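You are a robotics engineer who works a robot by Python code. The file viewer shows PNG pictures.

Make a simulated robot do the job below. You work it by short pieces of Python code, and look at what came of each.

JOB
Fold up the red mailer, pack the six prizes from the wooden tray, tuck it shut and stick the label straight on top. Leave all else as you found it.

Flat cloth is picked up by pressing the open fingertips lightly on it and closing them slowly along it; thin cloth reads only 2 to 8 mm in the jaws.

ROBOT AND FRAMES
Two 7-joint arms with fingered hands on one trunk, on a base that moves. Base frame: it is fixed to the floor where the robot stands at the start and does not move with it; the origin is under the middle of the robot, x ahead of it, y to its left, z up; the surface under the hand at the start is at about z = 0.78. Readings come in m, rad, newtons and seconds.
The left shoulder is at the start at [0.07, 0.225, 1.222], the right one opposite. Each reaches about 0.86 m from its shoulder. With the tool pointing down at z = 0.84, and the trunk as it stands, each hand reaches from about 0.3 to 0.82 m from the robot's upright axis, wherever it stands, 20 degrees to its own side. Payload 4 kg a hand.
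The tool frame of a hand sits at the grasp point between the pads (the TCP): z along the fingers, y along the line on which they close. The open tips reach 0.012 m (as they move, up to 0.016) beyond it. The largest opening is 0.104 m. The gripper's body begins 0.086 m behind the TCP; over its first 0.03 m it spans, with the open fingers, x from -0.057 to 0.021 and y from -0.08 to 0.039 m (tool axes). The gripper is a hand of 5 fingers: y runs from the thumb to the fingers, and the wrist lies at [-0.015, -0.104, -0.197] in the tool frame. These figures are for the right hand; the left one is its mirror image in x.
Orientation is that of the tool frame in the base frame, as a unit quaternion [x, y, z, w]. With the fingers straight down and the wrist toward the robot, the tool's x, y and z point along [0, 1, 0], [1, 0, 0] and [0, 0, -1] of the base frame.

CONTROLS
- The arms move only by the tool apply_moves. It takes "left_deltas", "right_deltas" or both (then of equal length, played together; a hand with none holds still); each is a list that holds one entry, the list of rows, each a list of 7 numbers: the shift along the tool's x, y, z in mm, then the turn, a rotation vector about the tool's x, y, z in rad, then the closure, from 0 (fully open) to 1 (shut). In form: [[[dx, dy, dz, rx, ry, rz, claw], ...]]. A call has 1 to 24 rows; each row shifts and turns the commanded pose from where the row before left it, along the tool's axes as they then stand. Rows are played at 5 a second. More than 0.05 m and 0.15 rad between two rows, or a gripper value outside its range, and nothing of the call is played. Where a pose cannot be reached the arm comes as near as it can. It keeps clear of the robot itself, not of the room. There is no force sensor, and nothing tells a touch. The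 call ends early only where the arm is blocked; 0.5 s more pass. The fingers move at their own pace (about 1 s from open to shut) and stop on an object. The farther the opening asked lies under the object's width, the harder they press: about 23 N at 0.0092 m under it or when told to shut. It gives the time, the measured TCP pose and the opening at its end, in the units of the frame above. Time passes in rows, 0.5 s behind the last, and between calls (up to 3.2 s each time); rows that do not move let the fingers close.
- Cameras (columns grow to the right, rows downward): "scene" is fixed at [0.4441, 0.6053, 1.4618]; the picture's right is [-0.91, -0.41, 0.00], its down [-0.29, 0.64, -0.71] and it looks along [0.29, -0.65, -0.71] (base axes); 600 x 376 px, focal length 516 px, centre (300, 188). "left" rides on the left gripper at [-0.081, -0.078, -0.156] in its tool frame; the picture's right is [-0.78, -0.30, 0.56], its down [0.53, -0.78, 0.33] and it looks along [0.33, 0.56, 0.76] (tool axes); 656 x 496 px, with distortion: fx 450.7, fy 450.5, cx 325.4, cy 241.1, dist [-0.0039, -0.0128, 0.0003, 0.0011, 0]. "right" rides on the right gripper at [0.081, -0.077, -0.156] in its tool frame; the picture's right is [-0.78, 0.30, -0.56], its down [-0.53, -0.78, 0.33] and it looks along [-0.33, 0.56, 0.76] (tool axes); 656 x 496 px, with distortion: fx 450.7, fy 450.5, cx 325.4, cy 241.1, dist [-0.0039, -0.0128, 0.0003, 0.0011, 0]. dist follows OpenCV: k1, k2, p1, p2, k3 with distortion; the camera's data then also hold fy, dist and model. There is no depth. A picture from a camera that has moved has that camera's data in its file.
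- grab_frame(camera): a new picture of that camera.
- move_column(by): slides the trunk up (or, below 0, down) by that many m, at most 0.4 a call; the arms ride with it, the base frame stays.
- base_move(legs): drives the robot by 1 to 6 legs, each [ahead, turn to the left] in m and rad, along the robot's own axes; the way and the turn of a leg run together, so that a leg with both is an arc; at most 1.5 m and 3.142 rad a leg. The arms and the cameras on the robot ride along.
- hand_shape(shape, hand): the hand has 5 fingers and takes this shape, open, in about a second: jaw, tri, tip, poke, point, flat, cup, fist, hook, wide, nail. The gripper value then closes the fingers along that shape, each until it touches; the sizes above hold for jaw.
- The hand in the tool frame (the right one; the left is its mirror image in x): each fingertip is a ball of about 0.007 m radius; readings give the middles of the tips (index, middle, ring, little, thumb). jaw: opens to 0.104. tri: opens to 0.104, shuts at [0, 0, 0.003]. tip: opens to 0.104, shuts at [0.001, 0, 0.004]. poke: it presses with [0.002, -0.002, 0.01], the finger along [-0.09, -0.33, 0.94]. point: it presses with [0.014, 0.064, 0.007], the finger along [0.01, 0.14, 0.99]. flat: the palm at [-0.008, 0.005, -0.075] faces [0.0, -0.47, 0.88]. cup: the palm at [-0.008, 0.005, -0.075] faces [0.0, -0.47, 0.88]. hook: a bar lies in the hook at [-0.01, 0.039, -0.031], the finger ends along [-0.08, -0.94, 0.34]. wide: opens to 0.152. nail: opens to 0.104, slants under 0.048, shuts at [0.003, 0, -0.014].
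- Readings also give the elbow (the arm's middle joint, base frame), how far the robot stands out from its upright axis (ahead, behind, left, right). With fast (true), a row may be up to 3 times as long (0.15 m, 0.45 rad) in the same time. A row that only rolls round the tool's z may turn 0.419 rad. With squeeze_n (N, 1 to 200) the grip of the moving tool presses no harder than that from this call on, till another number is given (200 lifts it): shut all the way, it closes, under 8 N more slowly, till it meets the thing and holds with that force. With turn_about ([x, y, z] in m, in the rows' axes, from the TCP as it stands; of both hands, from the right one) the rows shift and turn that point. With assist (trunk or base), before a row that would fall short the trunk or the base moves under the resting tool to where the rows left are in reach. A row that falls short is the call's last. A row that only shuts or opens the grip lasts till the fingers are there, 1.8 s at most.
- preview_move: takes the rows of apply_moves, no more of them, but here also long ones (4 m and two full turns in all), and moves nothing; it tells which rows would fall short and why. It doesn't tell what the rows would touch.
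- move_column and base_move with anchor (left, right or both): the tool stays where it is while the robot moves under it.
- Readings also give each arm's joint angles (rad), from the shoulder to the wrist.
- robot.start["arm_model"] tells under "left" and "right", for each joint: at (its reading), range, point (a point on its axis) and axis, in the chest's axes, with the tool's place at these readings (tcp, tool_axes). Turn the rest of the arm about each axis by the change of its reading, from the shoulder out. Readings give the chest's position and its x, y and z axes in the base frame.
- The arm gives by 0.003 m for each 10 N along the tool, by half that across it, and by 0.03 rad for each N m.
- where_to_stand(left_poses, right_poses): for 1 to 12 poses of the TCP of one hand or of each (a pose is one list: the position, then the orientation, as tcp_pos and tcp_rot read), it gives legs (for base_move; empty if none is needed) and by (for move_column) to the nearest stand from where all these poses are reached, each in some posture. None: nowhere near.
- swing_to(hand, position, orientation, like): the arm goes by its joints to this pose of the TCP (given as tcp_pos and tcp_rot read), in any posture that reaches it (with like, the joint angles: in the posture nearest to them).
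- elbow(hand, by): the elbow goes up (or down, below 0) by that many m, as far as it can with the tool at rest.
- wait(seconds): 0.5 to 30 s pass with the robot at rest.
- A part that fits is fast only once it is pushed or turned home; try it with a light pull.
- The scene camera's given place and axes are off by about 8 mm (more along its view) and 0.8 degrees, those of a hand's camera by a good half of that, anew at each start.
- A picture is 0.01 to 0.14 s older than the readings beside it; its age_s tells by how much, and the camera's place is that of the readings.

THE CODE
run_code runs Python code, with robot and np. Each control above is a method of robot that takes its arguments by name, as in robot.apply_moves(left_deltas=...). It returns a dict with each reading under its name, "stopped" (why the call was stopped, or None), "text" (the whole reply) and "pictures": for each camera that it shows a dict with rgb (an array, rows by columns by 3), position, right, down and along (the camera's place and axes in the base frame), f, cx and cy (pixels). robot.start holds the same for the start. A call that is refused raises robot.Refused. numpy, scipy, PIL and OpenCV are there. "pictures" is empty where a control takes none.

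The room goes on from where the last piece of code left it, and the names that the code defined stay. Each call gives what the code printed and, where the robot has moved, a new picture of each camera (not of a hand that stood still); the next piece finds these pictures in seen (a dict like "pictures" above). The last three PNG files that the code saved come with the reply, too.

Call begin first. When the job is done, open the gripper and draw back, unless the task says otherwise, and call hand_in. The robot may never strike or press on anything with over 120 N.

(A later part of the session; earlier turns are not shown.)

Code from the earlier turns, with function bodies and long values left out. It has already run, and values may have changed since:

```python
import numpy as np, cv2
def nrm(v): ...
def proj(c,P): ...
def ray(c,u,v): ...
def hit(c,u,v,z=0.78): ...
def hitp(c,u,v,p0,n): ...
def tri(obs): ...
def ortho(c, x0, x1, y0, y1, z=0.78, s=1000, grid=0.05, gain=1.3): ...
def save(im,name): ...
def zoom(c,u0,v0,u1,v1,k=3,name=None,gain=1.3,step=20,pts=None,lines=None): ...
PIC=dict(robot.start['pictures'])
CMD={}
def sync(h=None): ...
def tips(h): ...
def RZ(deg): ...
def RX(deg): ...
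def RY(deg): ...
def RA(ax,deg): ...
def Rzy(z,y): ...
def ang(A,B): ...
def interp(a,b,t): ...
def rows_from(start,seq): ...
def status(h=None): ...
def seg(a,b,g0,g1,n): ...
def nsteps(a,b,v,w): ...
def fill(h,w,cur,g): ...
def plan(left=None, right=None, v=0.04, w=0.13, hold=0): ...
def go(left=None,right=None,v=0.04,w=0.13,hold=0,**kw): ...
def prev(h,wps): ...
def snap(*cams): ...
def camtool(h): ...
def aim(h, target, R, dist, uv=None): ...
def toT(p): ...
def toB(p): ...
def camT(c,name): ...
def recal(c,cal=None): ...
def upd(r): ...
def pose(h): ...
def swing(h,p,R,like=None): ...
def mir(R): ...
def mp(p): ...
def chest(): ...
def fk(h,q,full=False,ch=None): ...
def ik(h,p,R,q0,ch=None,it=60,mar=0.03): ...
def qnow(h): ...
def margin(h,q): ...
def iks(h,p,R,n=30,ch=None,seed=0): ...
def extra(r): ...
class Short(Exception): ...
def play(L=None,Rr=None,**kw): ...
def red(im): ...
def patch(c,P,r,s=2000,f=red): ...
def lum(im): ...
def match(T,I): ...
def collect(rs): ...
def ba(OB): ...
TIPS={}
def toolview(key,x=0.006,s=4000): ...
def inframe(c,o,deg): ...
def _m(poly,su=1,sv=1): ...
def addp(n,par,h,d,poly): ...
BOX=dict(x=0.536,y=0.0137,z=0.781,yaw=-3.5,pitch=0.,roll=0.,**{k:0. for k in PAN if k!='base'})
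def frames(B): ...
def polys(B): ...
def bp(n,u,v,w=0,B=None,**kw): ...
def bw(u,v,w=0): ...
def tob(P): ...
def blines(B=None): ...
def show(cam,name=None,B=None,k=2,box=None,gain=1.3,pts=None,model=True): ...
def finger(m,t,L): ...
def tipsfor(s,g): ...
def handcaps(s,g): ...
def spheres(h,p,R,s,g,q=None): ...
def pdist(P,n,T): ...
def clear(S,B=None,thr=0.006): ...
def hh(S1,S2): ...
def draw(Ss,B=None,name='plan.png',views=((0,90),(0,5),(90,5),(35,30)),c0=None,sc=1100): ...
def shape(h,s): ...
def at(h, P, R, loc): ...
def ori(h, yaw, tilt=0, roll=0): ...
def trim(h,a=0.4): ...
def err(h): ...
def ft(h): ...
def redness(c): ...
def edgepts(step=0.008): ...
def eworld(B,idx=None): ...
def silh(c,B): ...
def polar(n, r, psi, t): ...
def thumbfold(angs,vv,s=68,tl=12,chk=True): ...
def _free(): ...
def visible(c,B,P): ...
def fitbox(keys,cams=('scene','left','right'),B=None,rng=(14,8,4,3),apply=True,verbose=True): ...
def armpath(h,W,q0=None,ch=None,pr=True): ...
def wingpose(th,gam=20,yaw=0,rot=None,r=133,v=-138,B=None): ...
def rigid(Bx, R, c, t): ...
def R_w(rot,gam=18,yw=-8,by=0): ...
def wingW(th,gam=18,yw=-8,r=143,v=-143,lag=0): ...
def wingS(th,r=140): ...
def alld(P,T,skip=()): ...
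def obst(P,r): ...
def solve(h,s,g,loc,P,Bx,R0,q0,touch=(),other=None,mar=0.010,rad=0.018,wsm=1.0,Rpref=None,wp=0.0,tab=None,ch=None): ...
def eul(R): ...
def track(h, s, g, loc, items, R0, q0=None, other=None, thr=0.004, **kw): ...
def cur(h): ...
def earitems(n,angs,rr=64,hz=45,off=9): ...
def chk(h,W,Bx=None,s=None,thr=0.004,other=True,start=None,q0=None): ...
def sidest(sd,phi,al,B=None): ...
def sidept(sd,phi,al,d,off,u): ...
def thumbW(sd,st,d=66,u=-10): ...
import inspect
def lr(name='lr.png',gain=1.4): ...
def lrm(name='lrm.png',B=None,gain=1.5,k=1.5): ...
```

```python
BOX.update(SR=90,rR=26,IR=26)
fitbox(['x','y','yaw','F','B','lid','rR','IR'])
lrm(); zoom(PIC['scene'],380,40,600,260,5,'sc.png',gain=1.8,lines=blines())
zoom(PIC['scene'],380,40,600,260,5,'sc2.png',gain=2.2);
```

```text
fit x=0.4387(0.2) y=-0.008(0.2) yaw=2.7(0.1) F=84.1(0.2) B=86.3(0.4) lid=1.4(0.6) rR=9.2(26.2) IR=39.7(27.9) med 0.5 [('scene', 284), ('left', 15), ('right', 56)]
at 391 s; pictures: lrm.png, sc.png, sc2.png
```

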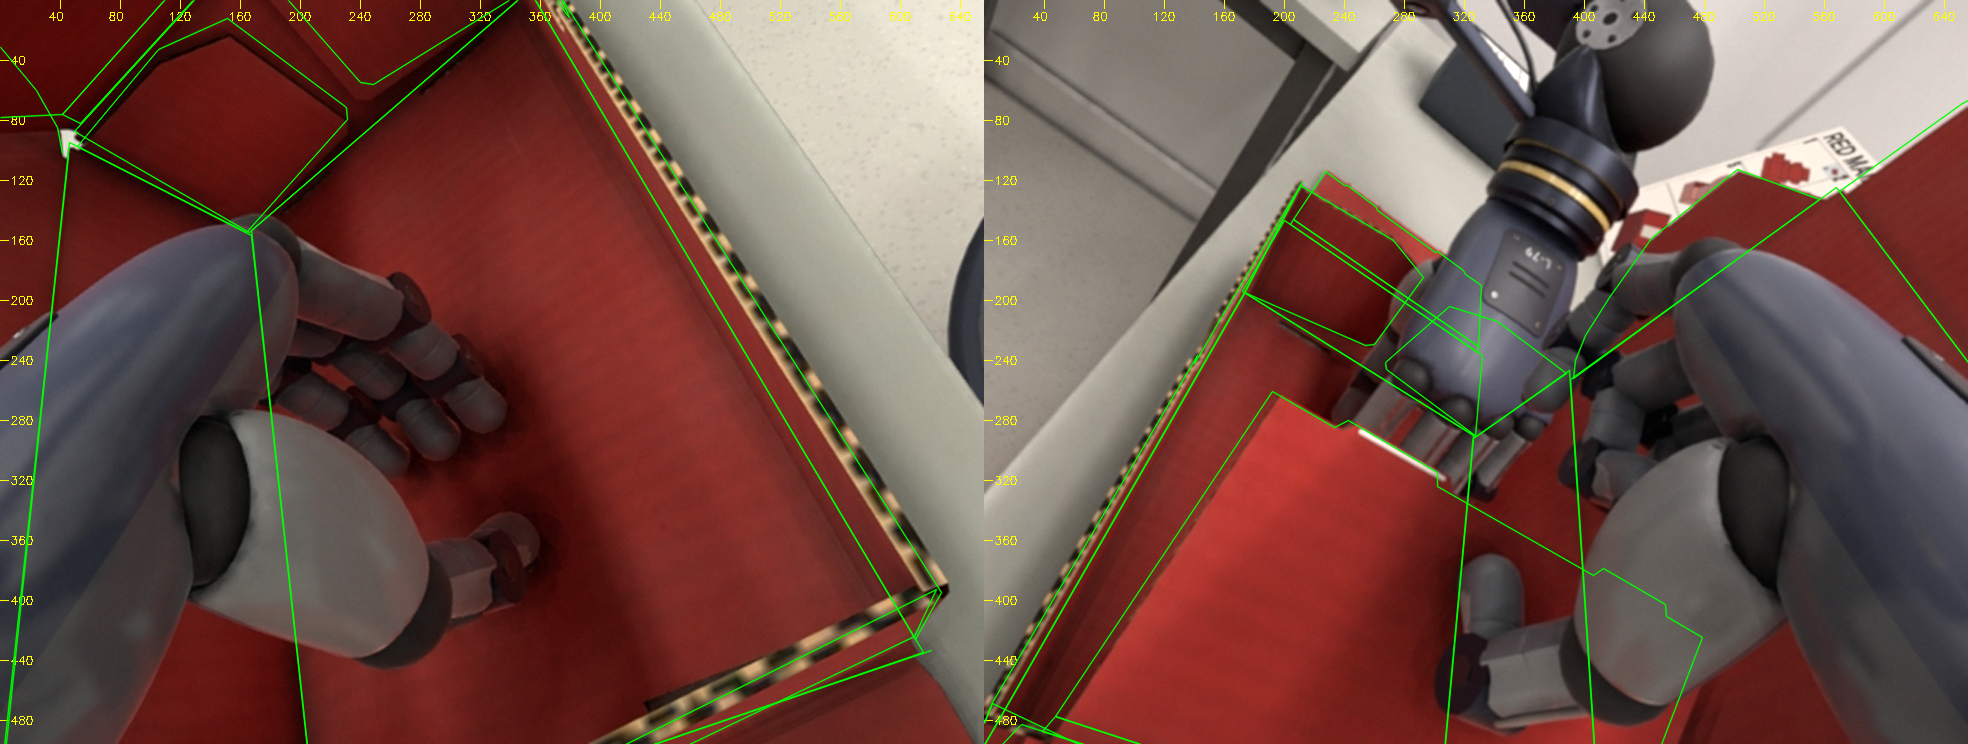

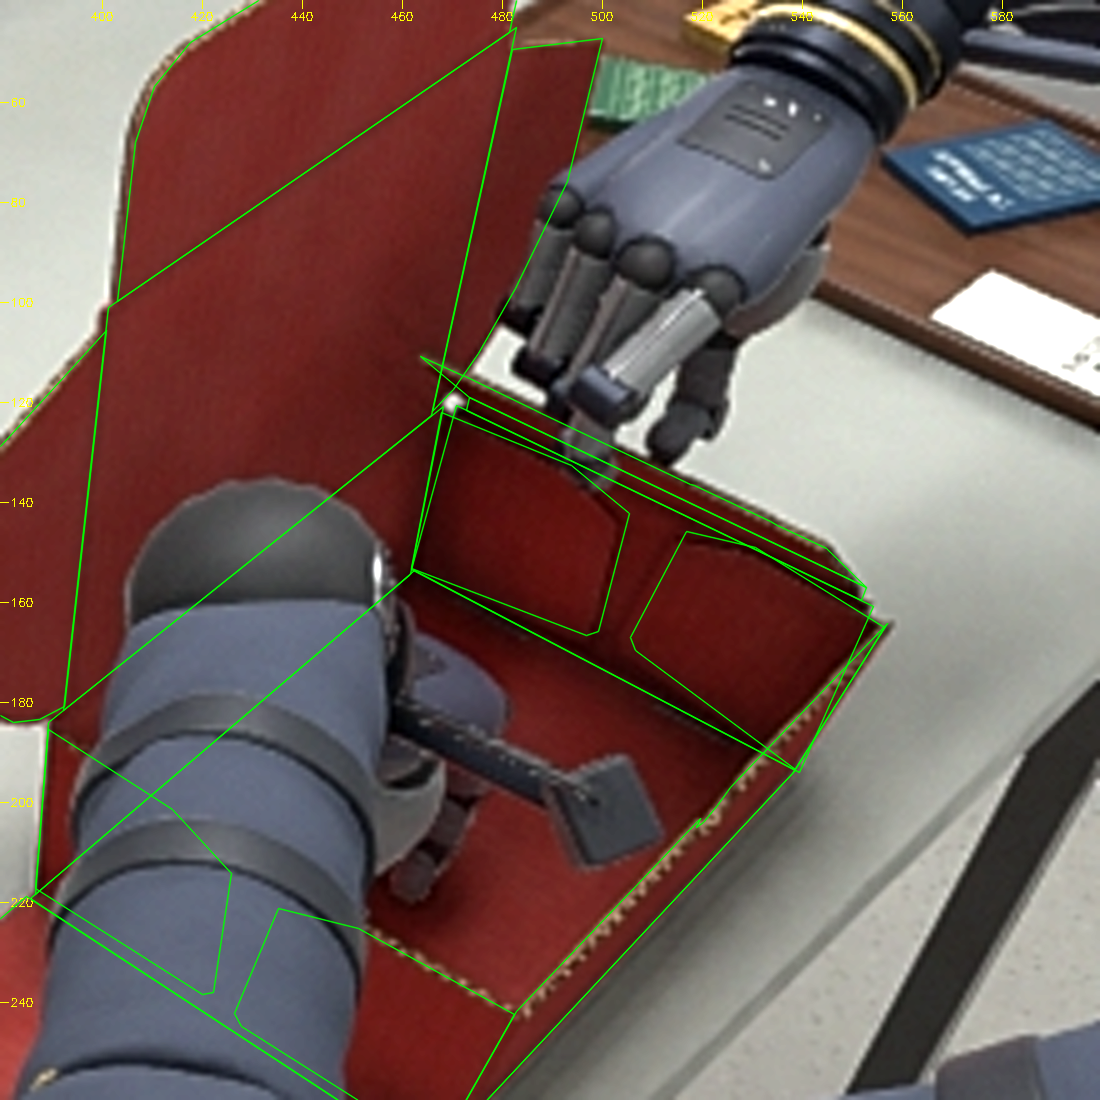

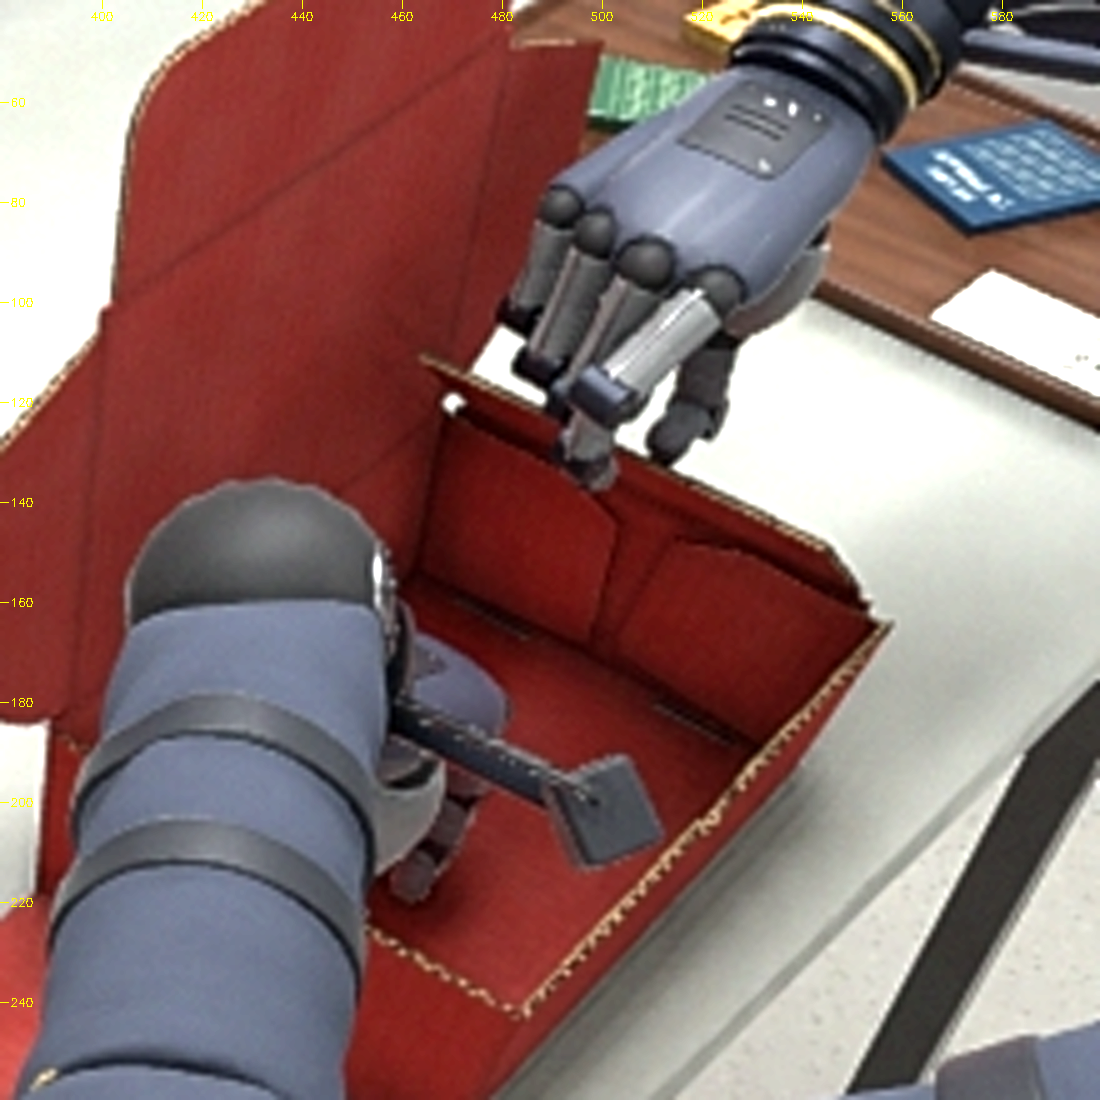

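```python
go(right=thumbW('R',[(89,58),(89,68),(89,78),(89,86)]),v=0.012)
snap();status()
BOX.update(SR=90,rR=43,IR=43)
fitbox(['x','y','yaw','F','B','lid','SR','IR'])
lrm(); print(hh(cur('left'),cur('right')))
zoom(PIC['scene'],380,40,600,260,4,'sc2.png',gain=2.2);
```

```text
left p=[0.4293 0.0446 0.7945] gap=0.0300 q=[ 0.73  0.65 -1.21  1.77  1.24 -0.93 -0.58] err(mm)=[ 1.4 -1.9  5.5] ang=0.005
right p=[ 0.4317 -0.0325  0.8807] gap=0.0439 q=[ 0.48  0.51 -0.67  1.82  1.4  -1.23 -0.87] err(mm)=[-0.4  1.1  3.7] ang=0.004
fit x=0.4387(0.2) y=-0.0081(0.1) yaw=2.7(0.1) F=84.4(0.2) B=86.2(0.3) lid=1.5(0.5) SR=90.7(0.2) IR=40.7(0.3) med 0.41 [('scene', 297), ('left', 20), ('right', 55)]
(15, 'palm', 'f0')
at 393 s; pictures: scene, right, lrm.png, sc2.png
```

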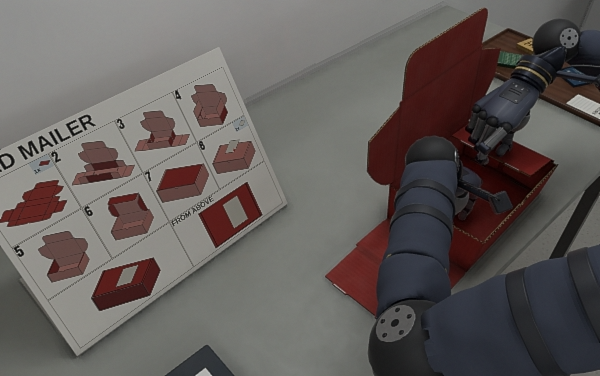

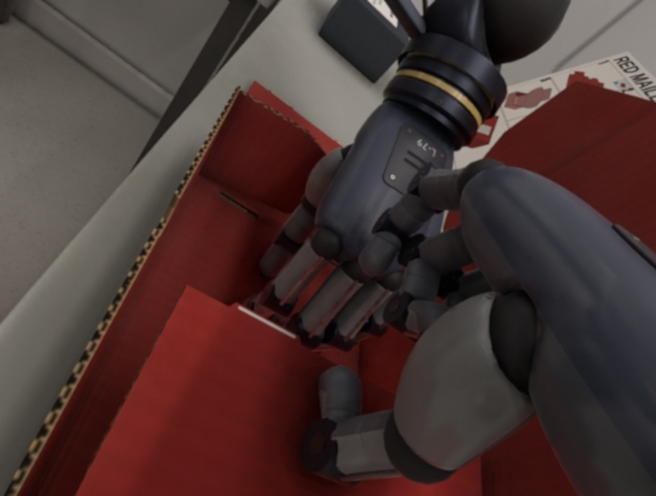

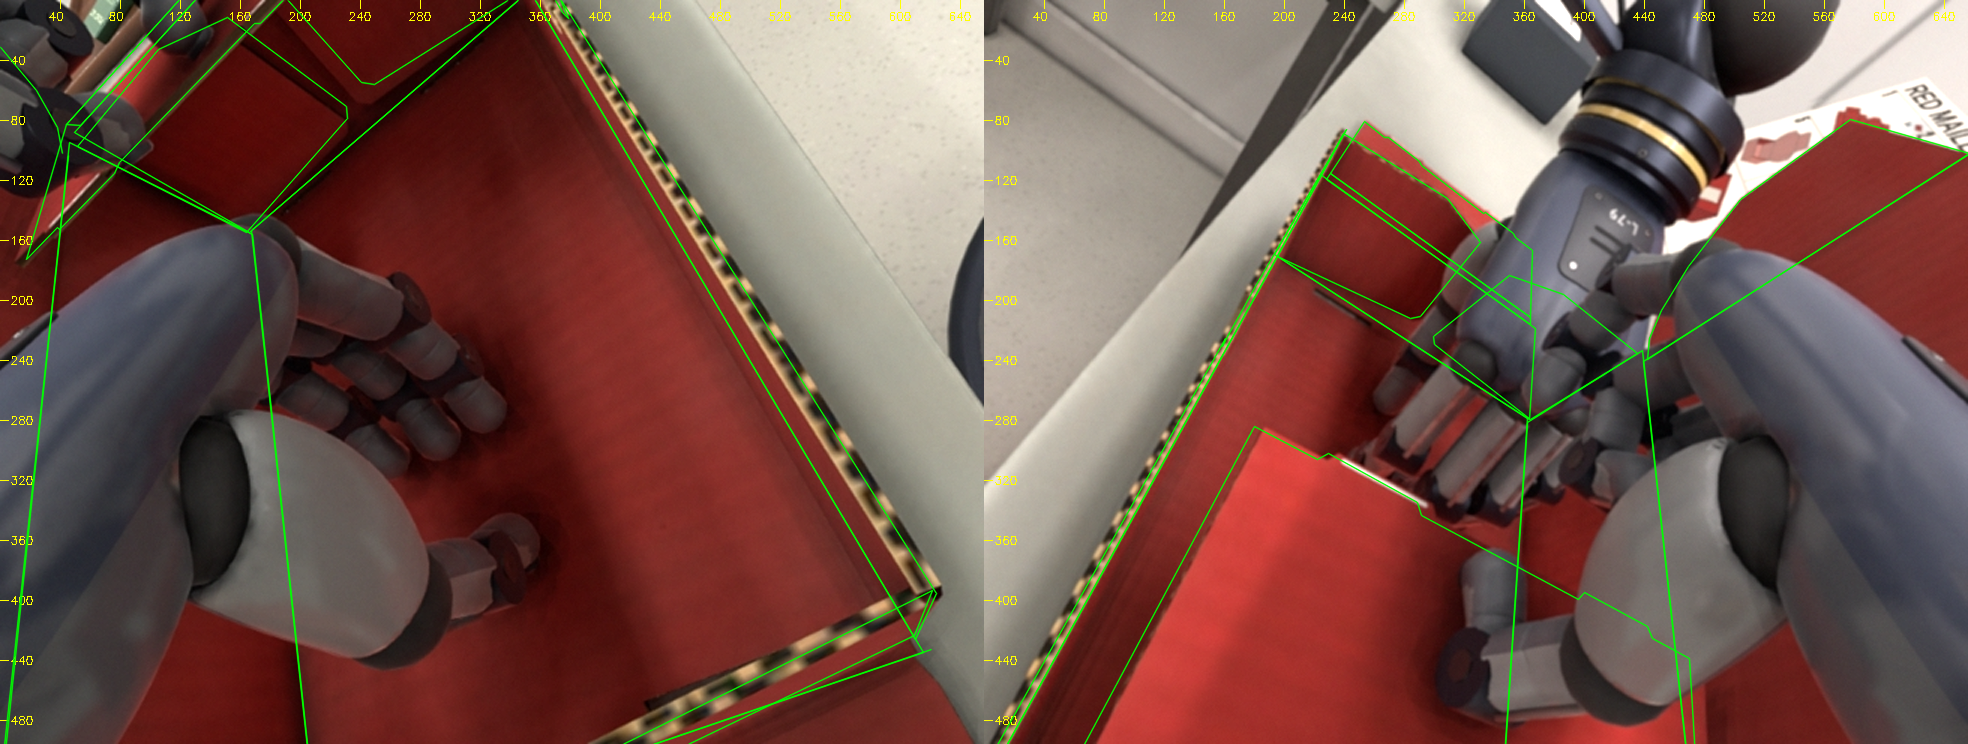

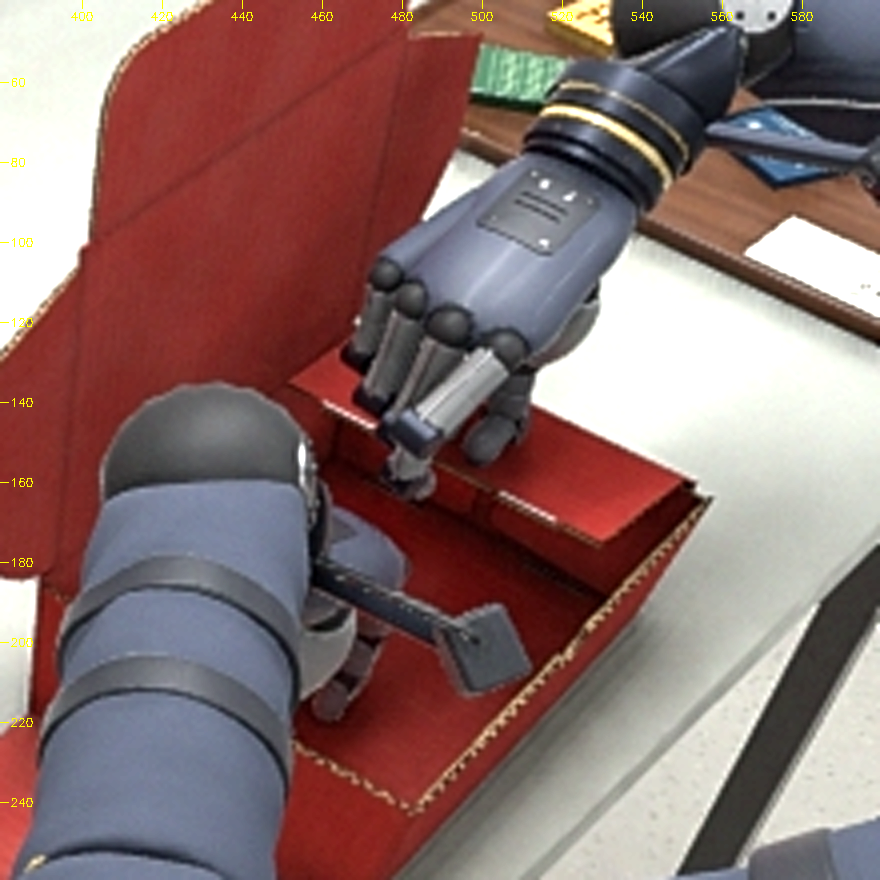

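```python
print(ft('right'), err('right'))
go(right=thumbW('R',[(89,72)]),v=0.012); print(err('right'))
go(right=thumbW('R',[(88,60),(82,52)]),v=0.012); print(err('right'))
go(right=thumbW('R',[(72,47),(62,42),(52,36),(44,30)]),v=0.015)
snap();status()
BOX.update(SR=58,rR=25,IR=25)
fitbox(['x','y','yaw','F','B','lid','SR','rR','IR'])
lrm()
zoom(PIC['scene'],380,40,600,260,4,'sc2.png',gain=2.2,lines=blines());
```

```text
[[  0.3  29.3 -14.3]
 [ -9.   -4.3 -46.2]
 [-25.5  -7.  -54.8]
 [-36.8  -8.  -61. ]
 [  1.8 -28.1 -15. ]] [-0.4  1.1  3.7]
[0.8 0.1 0.6]
[ 0.2 -0.2 -0.3]
left p=[0.4293 0.0446 0.7945] gap=0.0300 q=[ 0.73  0.65 -1.21  1.77  1.24 -0.93 -0.58] err(mm)=[ 1.4 -1.9  5.5] ang=0.005
right p=[ 0.4399 -0.1903  0.9032] gap=0.0438 q=[ 0.33  0.78 -0.35  1.71  1.83 -1.38 -1.24] err(mm)=[0.4 1.  0.9] ang=0.006
fit x=0.439(0.1) y=-0.0085(0.2) yaw=2.7(0.0) F=85.4(0.1) B=86.4(0.2) lid=0.7(0.4) SR=58.5(0.9) rR=18.0(11.0) IR=19.8(11.4) med 0.48 [('scene', 297), ('left', 20), ('right', 158)]
at 398 s; pictures: scene, right, lrm.png, sc2.png
```

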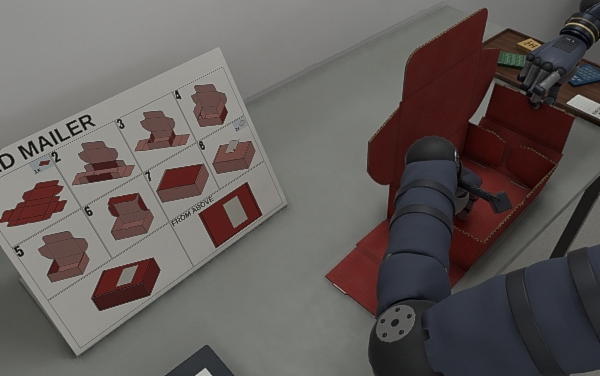

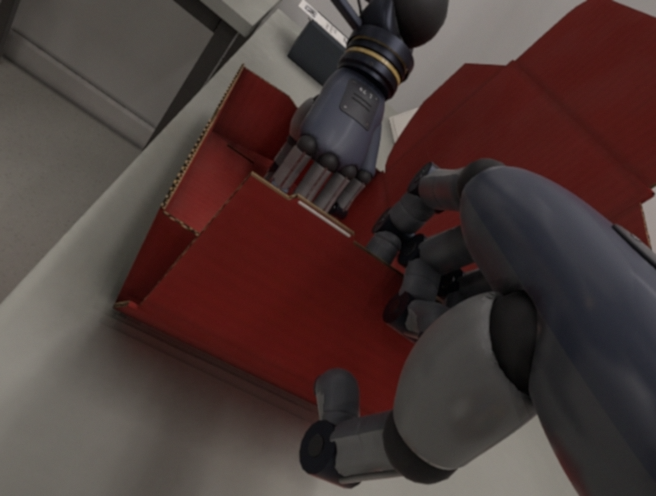

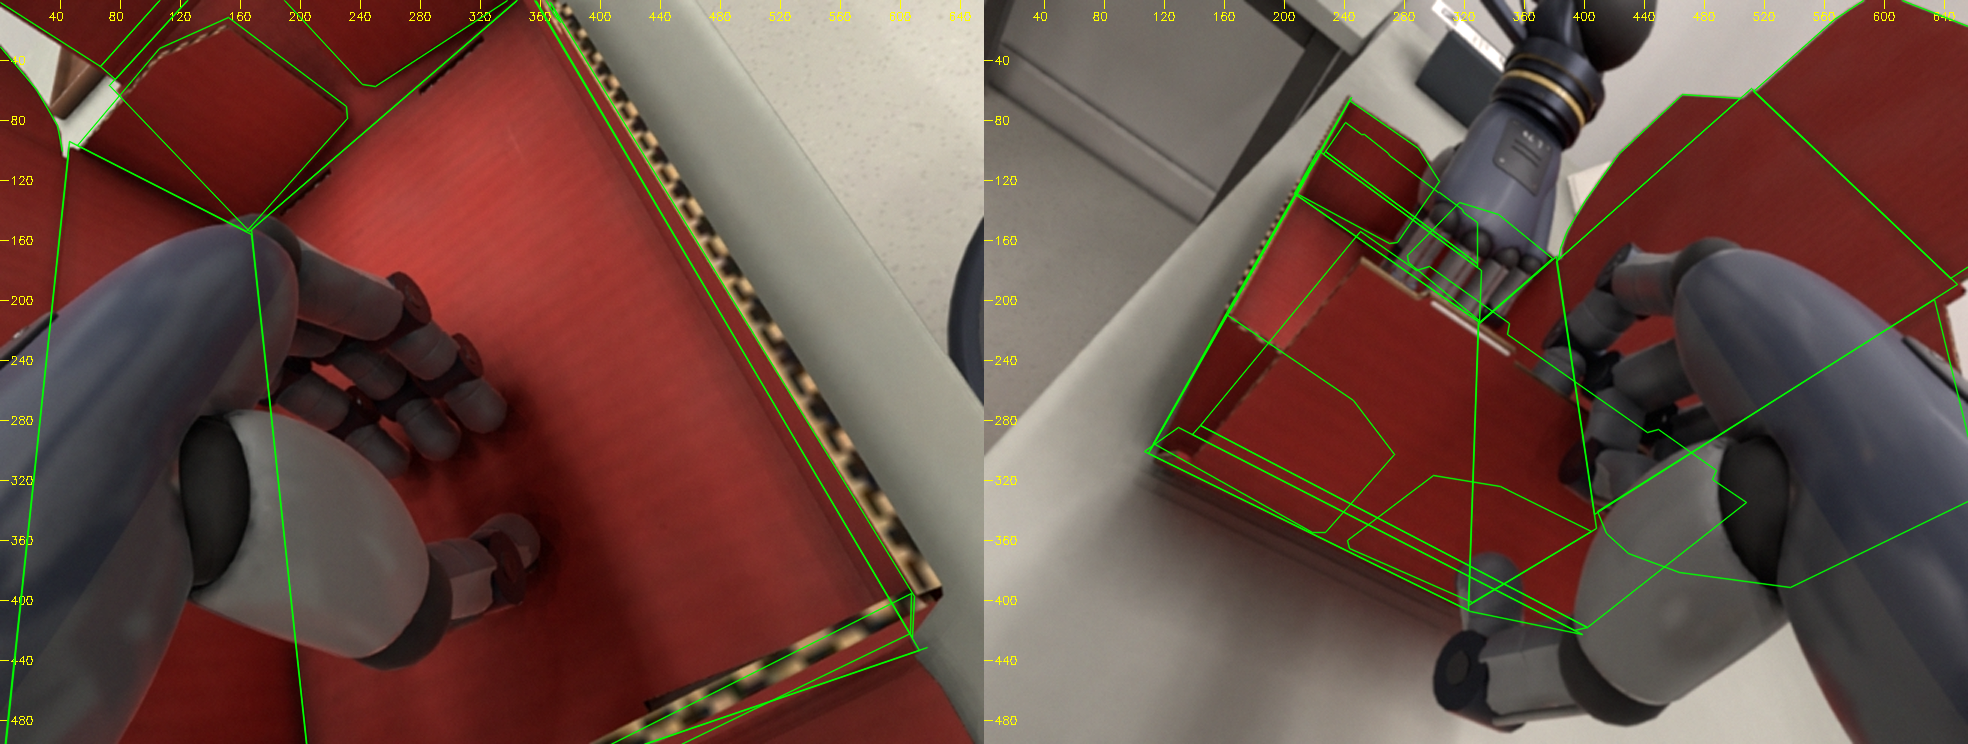

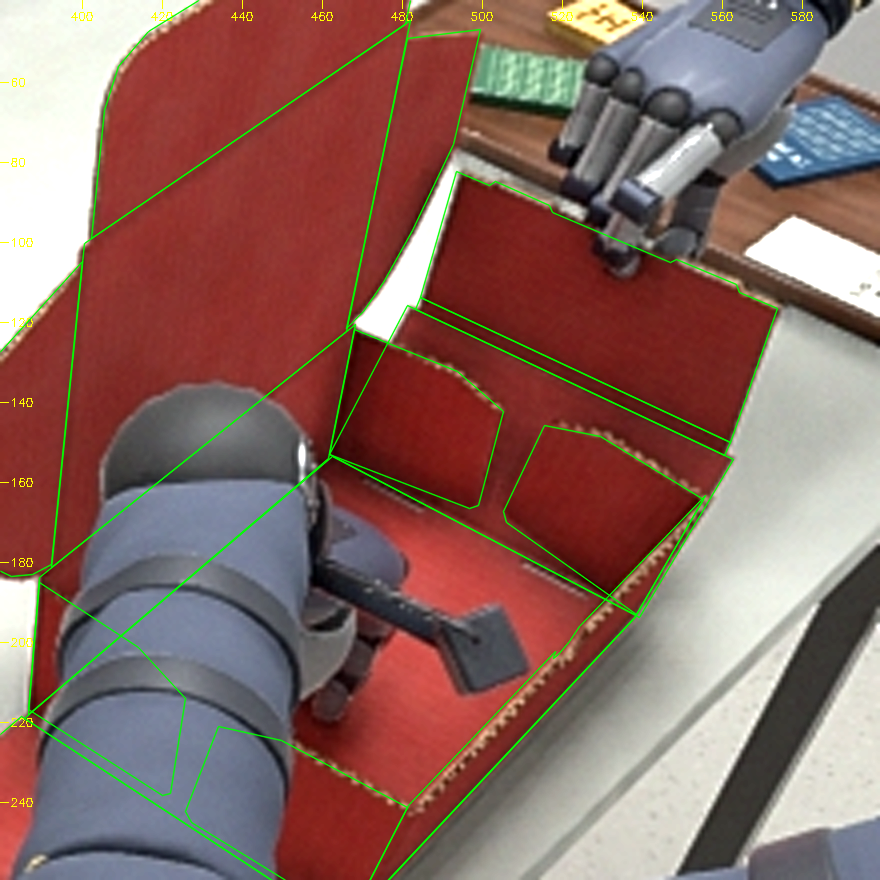

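```python
p,R=CMD['right']
go(right=[(p+[0,0.012,0.012],R),(p+[0,0.012,0.05],R),(p+[0,-0.02,0.08],R)],v=0.015)
snap();status()
fitbox(['x','y','yaw','F','B','lid','SR','rR','IR'])
lrm()
zoom(PIC['scene'],380,40,600,260,4,'sc2.png',gain=2.2,lines=blines());
```

```text
left p=[0.4293 0.0446 0.7945] gap=0.0300 q=[ 0.73  0.65 -1.21  1.77  1.24 -0.93 -0.58] err(mm)=[ 1.4 -1.9  5.5] ang=0.005
right p=[ 0.4398 -0.2099  0.9839] gap=0.0439 q=[ 0.43  0.86 -0.29  1.79  1.93 -1.45 -1.09] err(mm)=[0.3 1.4 1.6] ang=0.006
fit x=0.4386(0.2) y=-0.0085(0.2) yaw=2.8(0.1) F=85.0(0.2) B=86.1(0.3) lid=1.1(0.4) SR=53.5(0.2) rR=36.3(22.3) IR=6.5(24.4) med 0.53 [('scene', 304), ('left', 18), ('right', 171)]
at 400 s; pictures: scene, right, lrm.png, sc2.png
```

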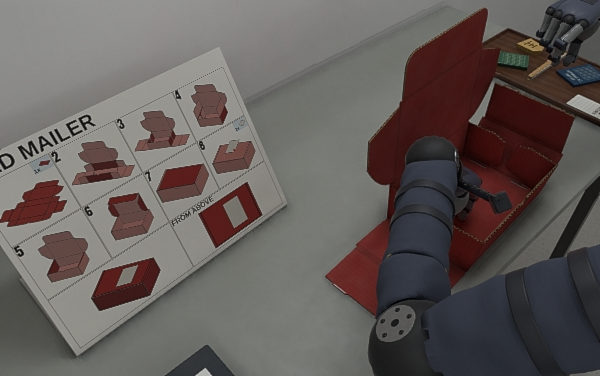

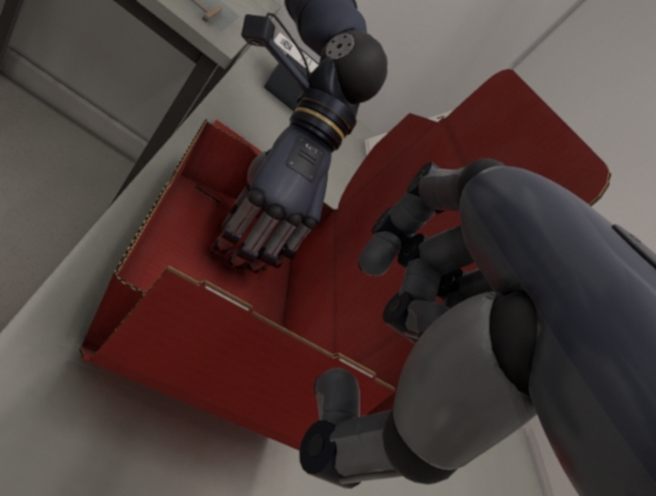

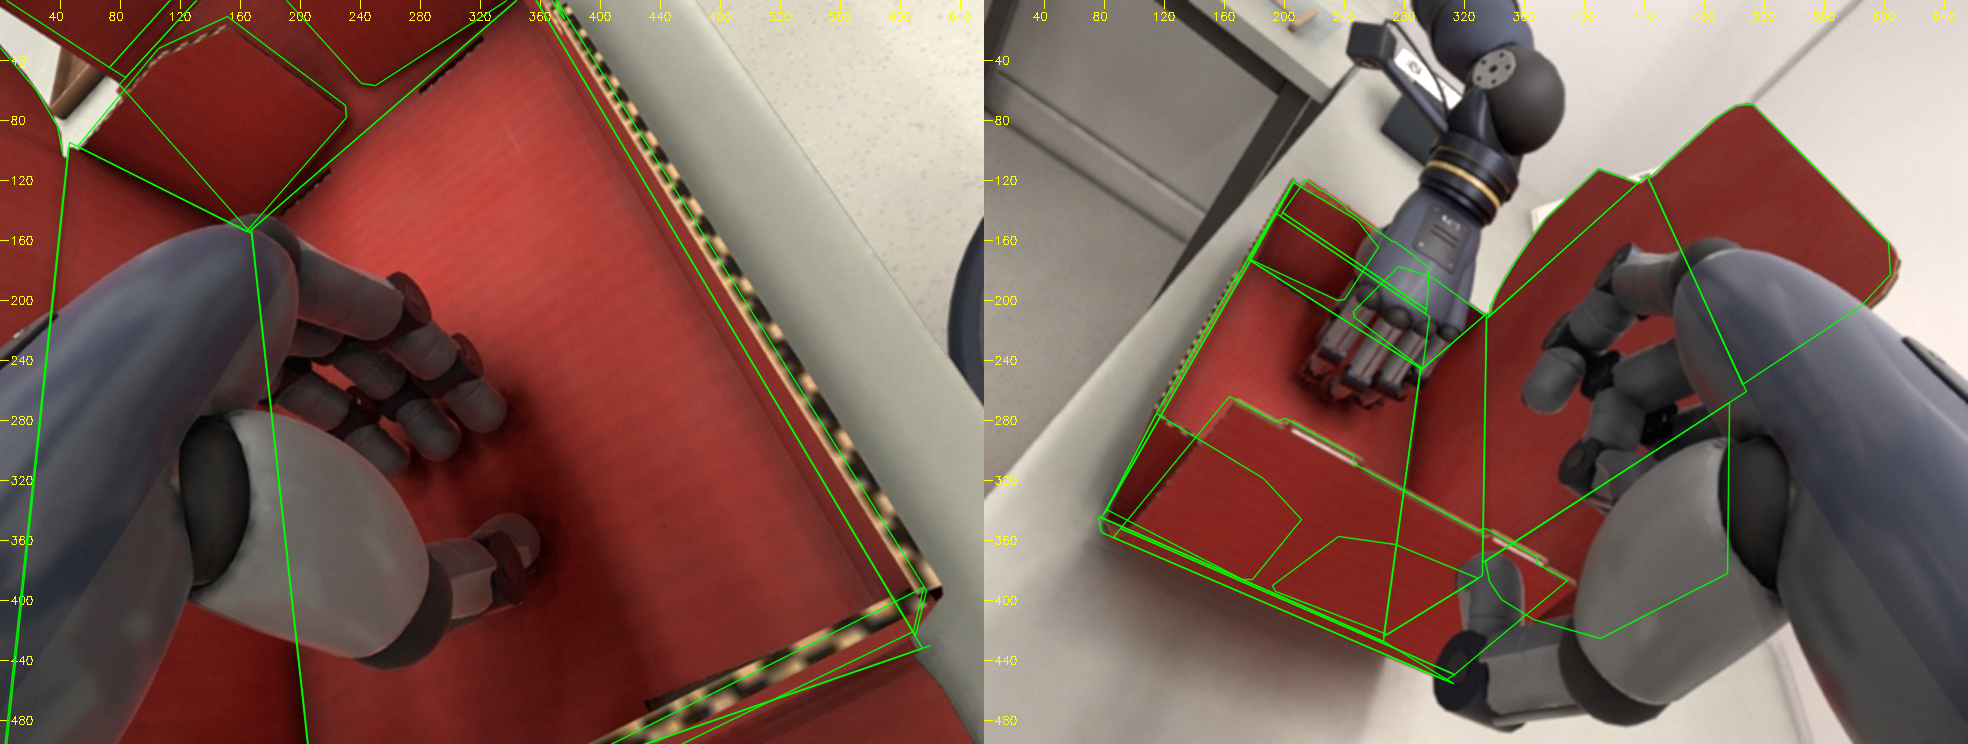

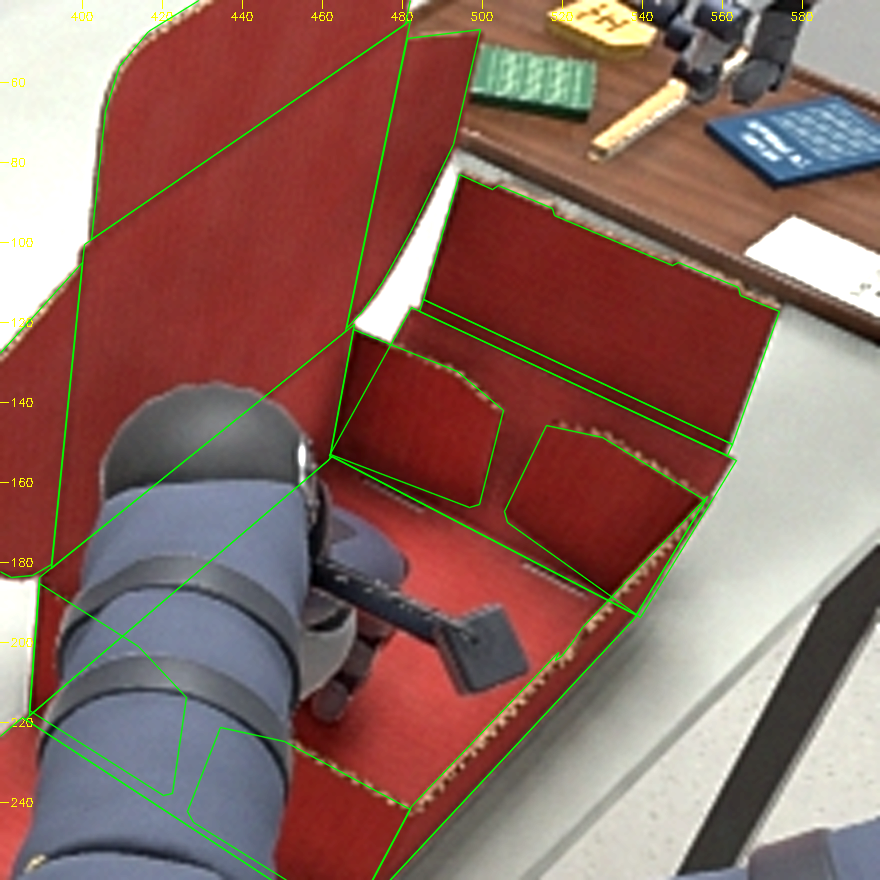

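```python
BOX.update(SR=54.5,rR=21.5,IR=21.5)
def rollpose(sd,phi,al,tilt,vth=None,d=62,off=9.5,u=-12,g=None):
    # finger ball on inner panel; thumb ball at |v|=vth (mm) (or hand open if None)
    h='right' if sd=='R' else 'left';sg=1 if sd=='R' else -1
    R=ori(h,sg*90+BOX['yaw'],tilt);Pf=sidept(sd,phi,al,d,off,u);b=tob(Pf)
    if vth is None: half=59-52*(g or 0)
    else: half=min(59,(vth-abs(b[1]))/np.cos(np.radians(tilt))/2)
    gg=float(np.clip((59-half)/52,0,1))
    p=at(h,Pf,R,[0,half,3.5]);return (p,R,gg)
STB=[(54.5,43,42,None,24),(54.5,43,42,None,9.5),(66,44,42,None,9.5),(78,46,42,None,9.5),(89,52,42,None,9.5),(89.5,70,40,144,9.5),(90,85,35,137,9.5),(90,100,28,135,9.5),(90,118,18,135,9.5),(90,135,9,135,9.5),(90,150,4,135,9.5),(90,165,1,135,9.5),(90,178,0,135,9.5)]
WB=[rollpose('R',a,b,t,v,off=o) for a,b,t,v,o in STB]
q=qnow('right');So=cur('left');Ss=[]
for s,(p,R,g) in zip(STB,WB):
    q,e=ik('right',p,R,q);S=spheres('right',p,R,'jaw',g,q);Bx=sidest('R',s[0],s[1])
    print(s[:3],np.round(tob(p)),'g=%.2f'%g,'m=%.2f e=%.4f'%(margin('right',q),e),clear(S,Bx,0.005)[:5],hh(S,So),round(obst(S[0],S[1]).min()*1000))
    Ss.append((S,Bx))
draw([Ss[8][0],So],Ss[8][1])
```

```text
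(54.5, 43, 42) [ -12. -237.  102.] g=0.00 m=0.41 e=0.0001 [] (197, 'f1', 'f1') 55
(54.5, 43, 42) [ -12. -223.  100.] g=0.00 m=0.44 e=0.0000 [('IR', 'f1', 1), ('IR', 'f2', 3), ('IR', 'f0', 4)] (183, 'f1', 'f1') 53
(66, 44, 42) [ -12. -193.  107.] g=0.00 m=0.50 e=0.0000 [('IR', 'f1', 0), ('IR', 'f0', 4), ('IR', 'f2', 4)] (156, 'f1', 'palm') 60
(78, 46, 42) [ -12. -161.  107.] g=0.00 m=0.57 e=0.0000 [('IR', 'f1', 0), ('IR', 'f0', 3), ('IR', 'f2', 5)] (125, 'f1', 'palm') 60
(89, 52, 42) [ -12. -128.   98.] g=0.00 m=0.63 e=0.0000 [('IR', 'f1', 0), ('IR', 'f0', 1)] (91, 'f1', 'palm') 51
(89.5, 70, 40) [ -12. -108.   89.] g=0.17 m=0.67 e=0.0000 [('IR', 'f0', 0), ('IR', 'f1', 1), ('eFR', 'th', 5)] (72, 'f1', 'palm') 49
(90, 85, 35) [ -12. -100.   78.] g=0.23 m=0.71 e=0.0000 [('eFR', 'th', -2), ('IR', 'f0', 0), ('IR', 'f1', 1), ('SR', 'th', 4)] (61, 'f1', 'f1') 42
(90, 100, 28) [-12. -98.  68.] g=0.29 m=0.75 e=0.0000 [('eFR', 'th', -4), ('IR', 'f1', 1), ('IR', 'f0', 1), ('SR', 'th', 2), ('IR', 'f2', 5)] (56, 'f1', 'f1') 38
(90, 118, 18) [-12. -99.  57.] g=0.38 m=0.76 e=0.0001 [('eFR', 'th', -4), ('IR', 'f0', 1), ('SR', 'th', 2), ('IR', 'f1', 2), ('IR', 'f2', 4)] (54, 'f1', 'f1') 35
(90, 135, 9) [ -12. -102.   46.] g=0.49 m=0.74 e=0.0000 [('eFR', 'th', -5), ('SR', 'th', 1), ('IR', 'f0', 1), ('IR', 'f1', 2), ('IR', 'f2', 4)] (55, 'f1', 'f1') 33
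(90, 150, 4) [ -12. -107.   37.] g=0.60 m=0.73 e=0.0000 [('eFR', 'th', -5), ('SR', 'th', 1), ('IR', 'f0', 1), ('IR', 'f1', 2), ('IR', 'f2', 4)] (58, 'f1', 'f1') 27
(90, 165, 1) [ -12. -114.   29.] g=0.73 m=0.71 e=0.0000 [('eFR', 'th', -5), ('SR', 'th', 1), ('IR', 'f0', 1), ('IR', 'f1', 2), ('IR', 'f2', 2)] (67, 'f1', 'f1') 19
(90, 178, 0) [ -12. -121.   24.] g=0.86 m=0.71 e=0.0001 [('eFR', 'th', -5), ('SR', 'th', 0), ('IR', 'f1', 1), ('IR', 'f0', 1), ('IR', 'f2', 2)] (78, 'f1', 'f1') 14
at 400 s; pictures: plan.png
```

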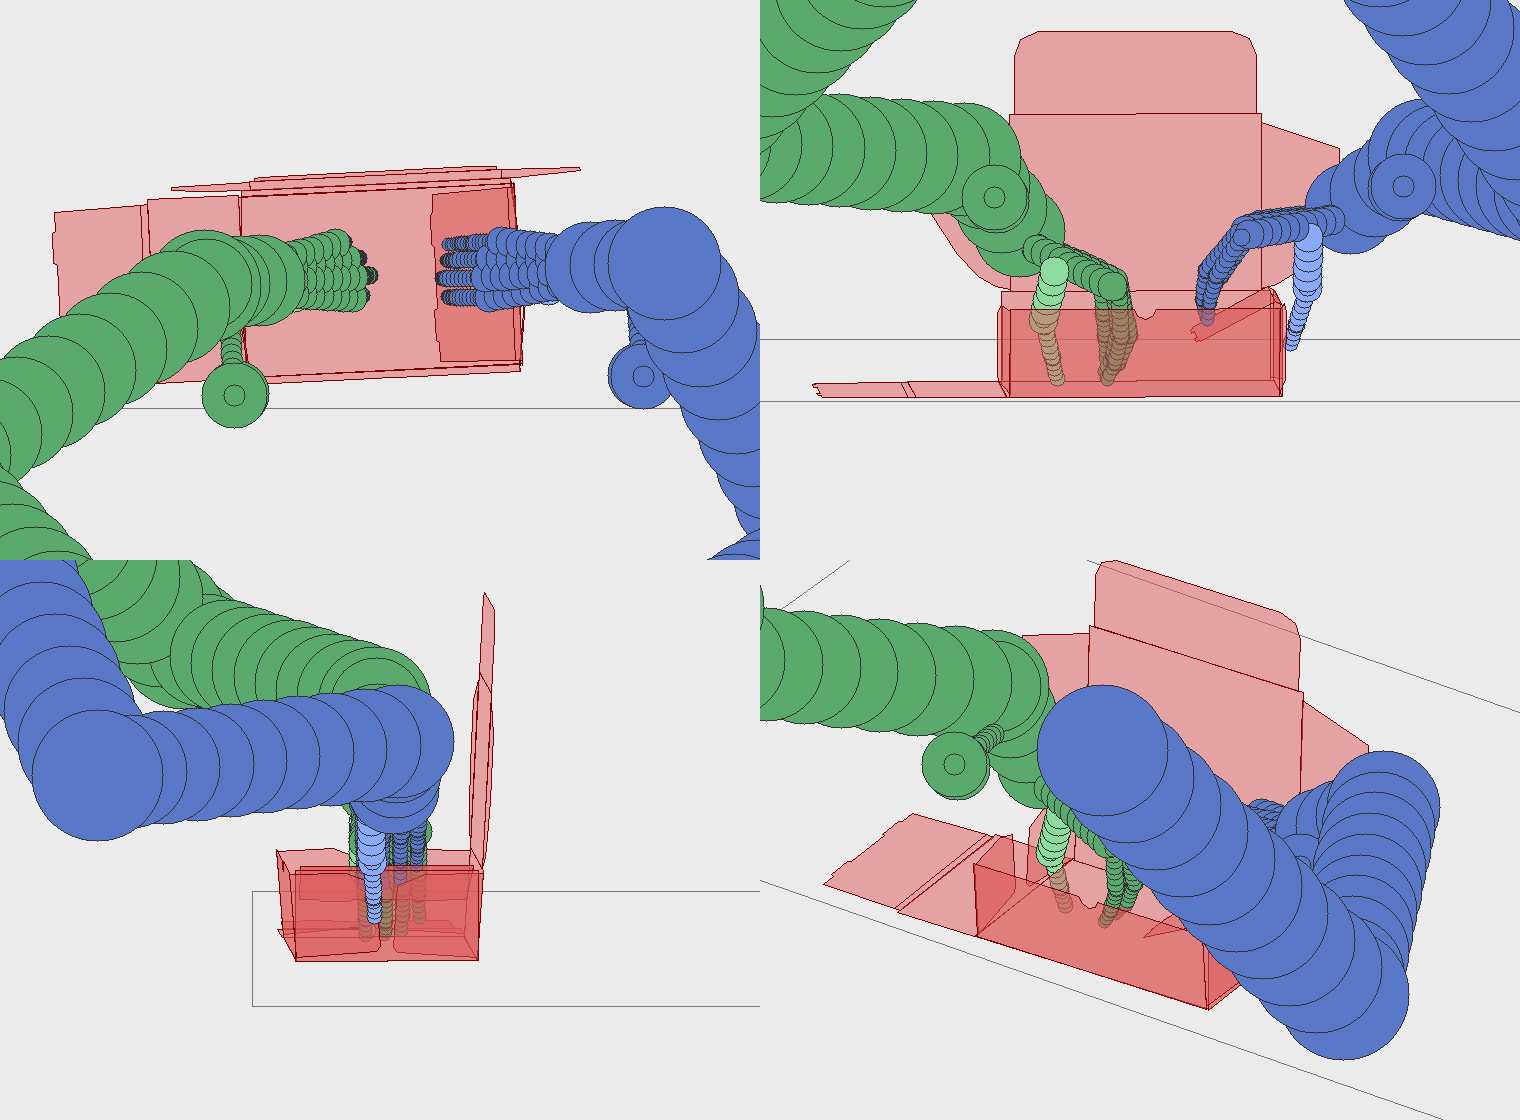

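```python
shape('right','jaw')
p0,R0,_=WB[0]
W=[(p0+[0,-0.012,0.09],R0,0),(p0,R0,0)]
chk('right',W)
go(right=W,v=0.03); trim('right',0.3); status('right')
go(right=WB[1:6],v=0.012,squeeze_n=20)
snap();status()
BOX.update(SR=89.5,rR=35,IR=35,eFR=89,eBR=89)
fitbox(['x','y','yaw','F','B','lid','SR','IR'])
lrm()
zoom(PIC['scene'],380,40,600,260,4,'sc2.png',gain=2.2);
```

```text
chk right margin 0.40 ikerr 0.000 {}
right p=[ 0.4386 -0.2453  0.8849] gap=0.0979 q=[ 0.28  0.72 -0.21  1.35  2.12 -1.61 -1.61] err(mm)=[0.4 0.4 1.6] ang=0.002
left p=[0.4298 0.0464 0.7942] gap=0.0307 q=[ 0.74  0.65 -1.21  1.77  1.24 -0.94 -0.58] err(mm)=[ 1.9 -0.2  5.2] ang=0.004
right p=[ 0.4323 -0.1167  0.8697] gap=0.0875 q=[ 0.25  0.57 -0.35  1.56  1.94 -1.35 -1.46] err(mm)=[ 0.5  0.3 -0.8] ang=0.003
fit x=0.4383(0.2) y=-0.0056(0.3) yaw=2.8(0.1) F=83.0(0.2) B=86.0(0.3) lid=1.6(0.4) SR=91.0(0.4) IR=30.5(0.6) med 0.36 [('scene', 316), ('left', 11), ('right', 88)]
at 407 s; pictures: scene, right, lrm.png, sc2.png
```

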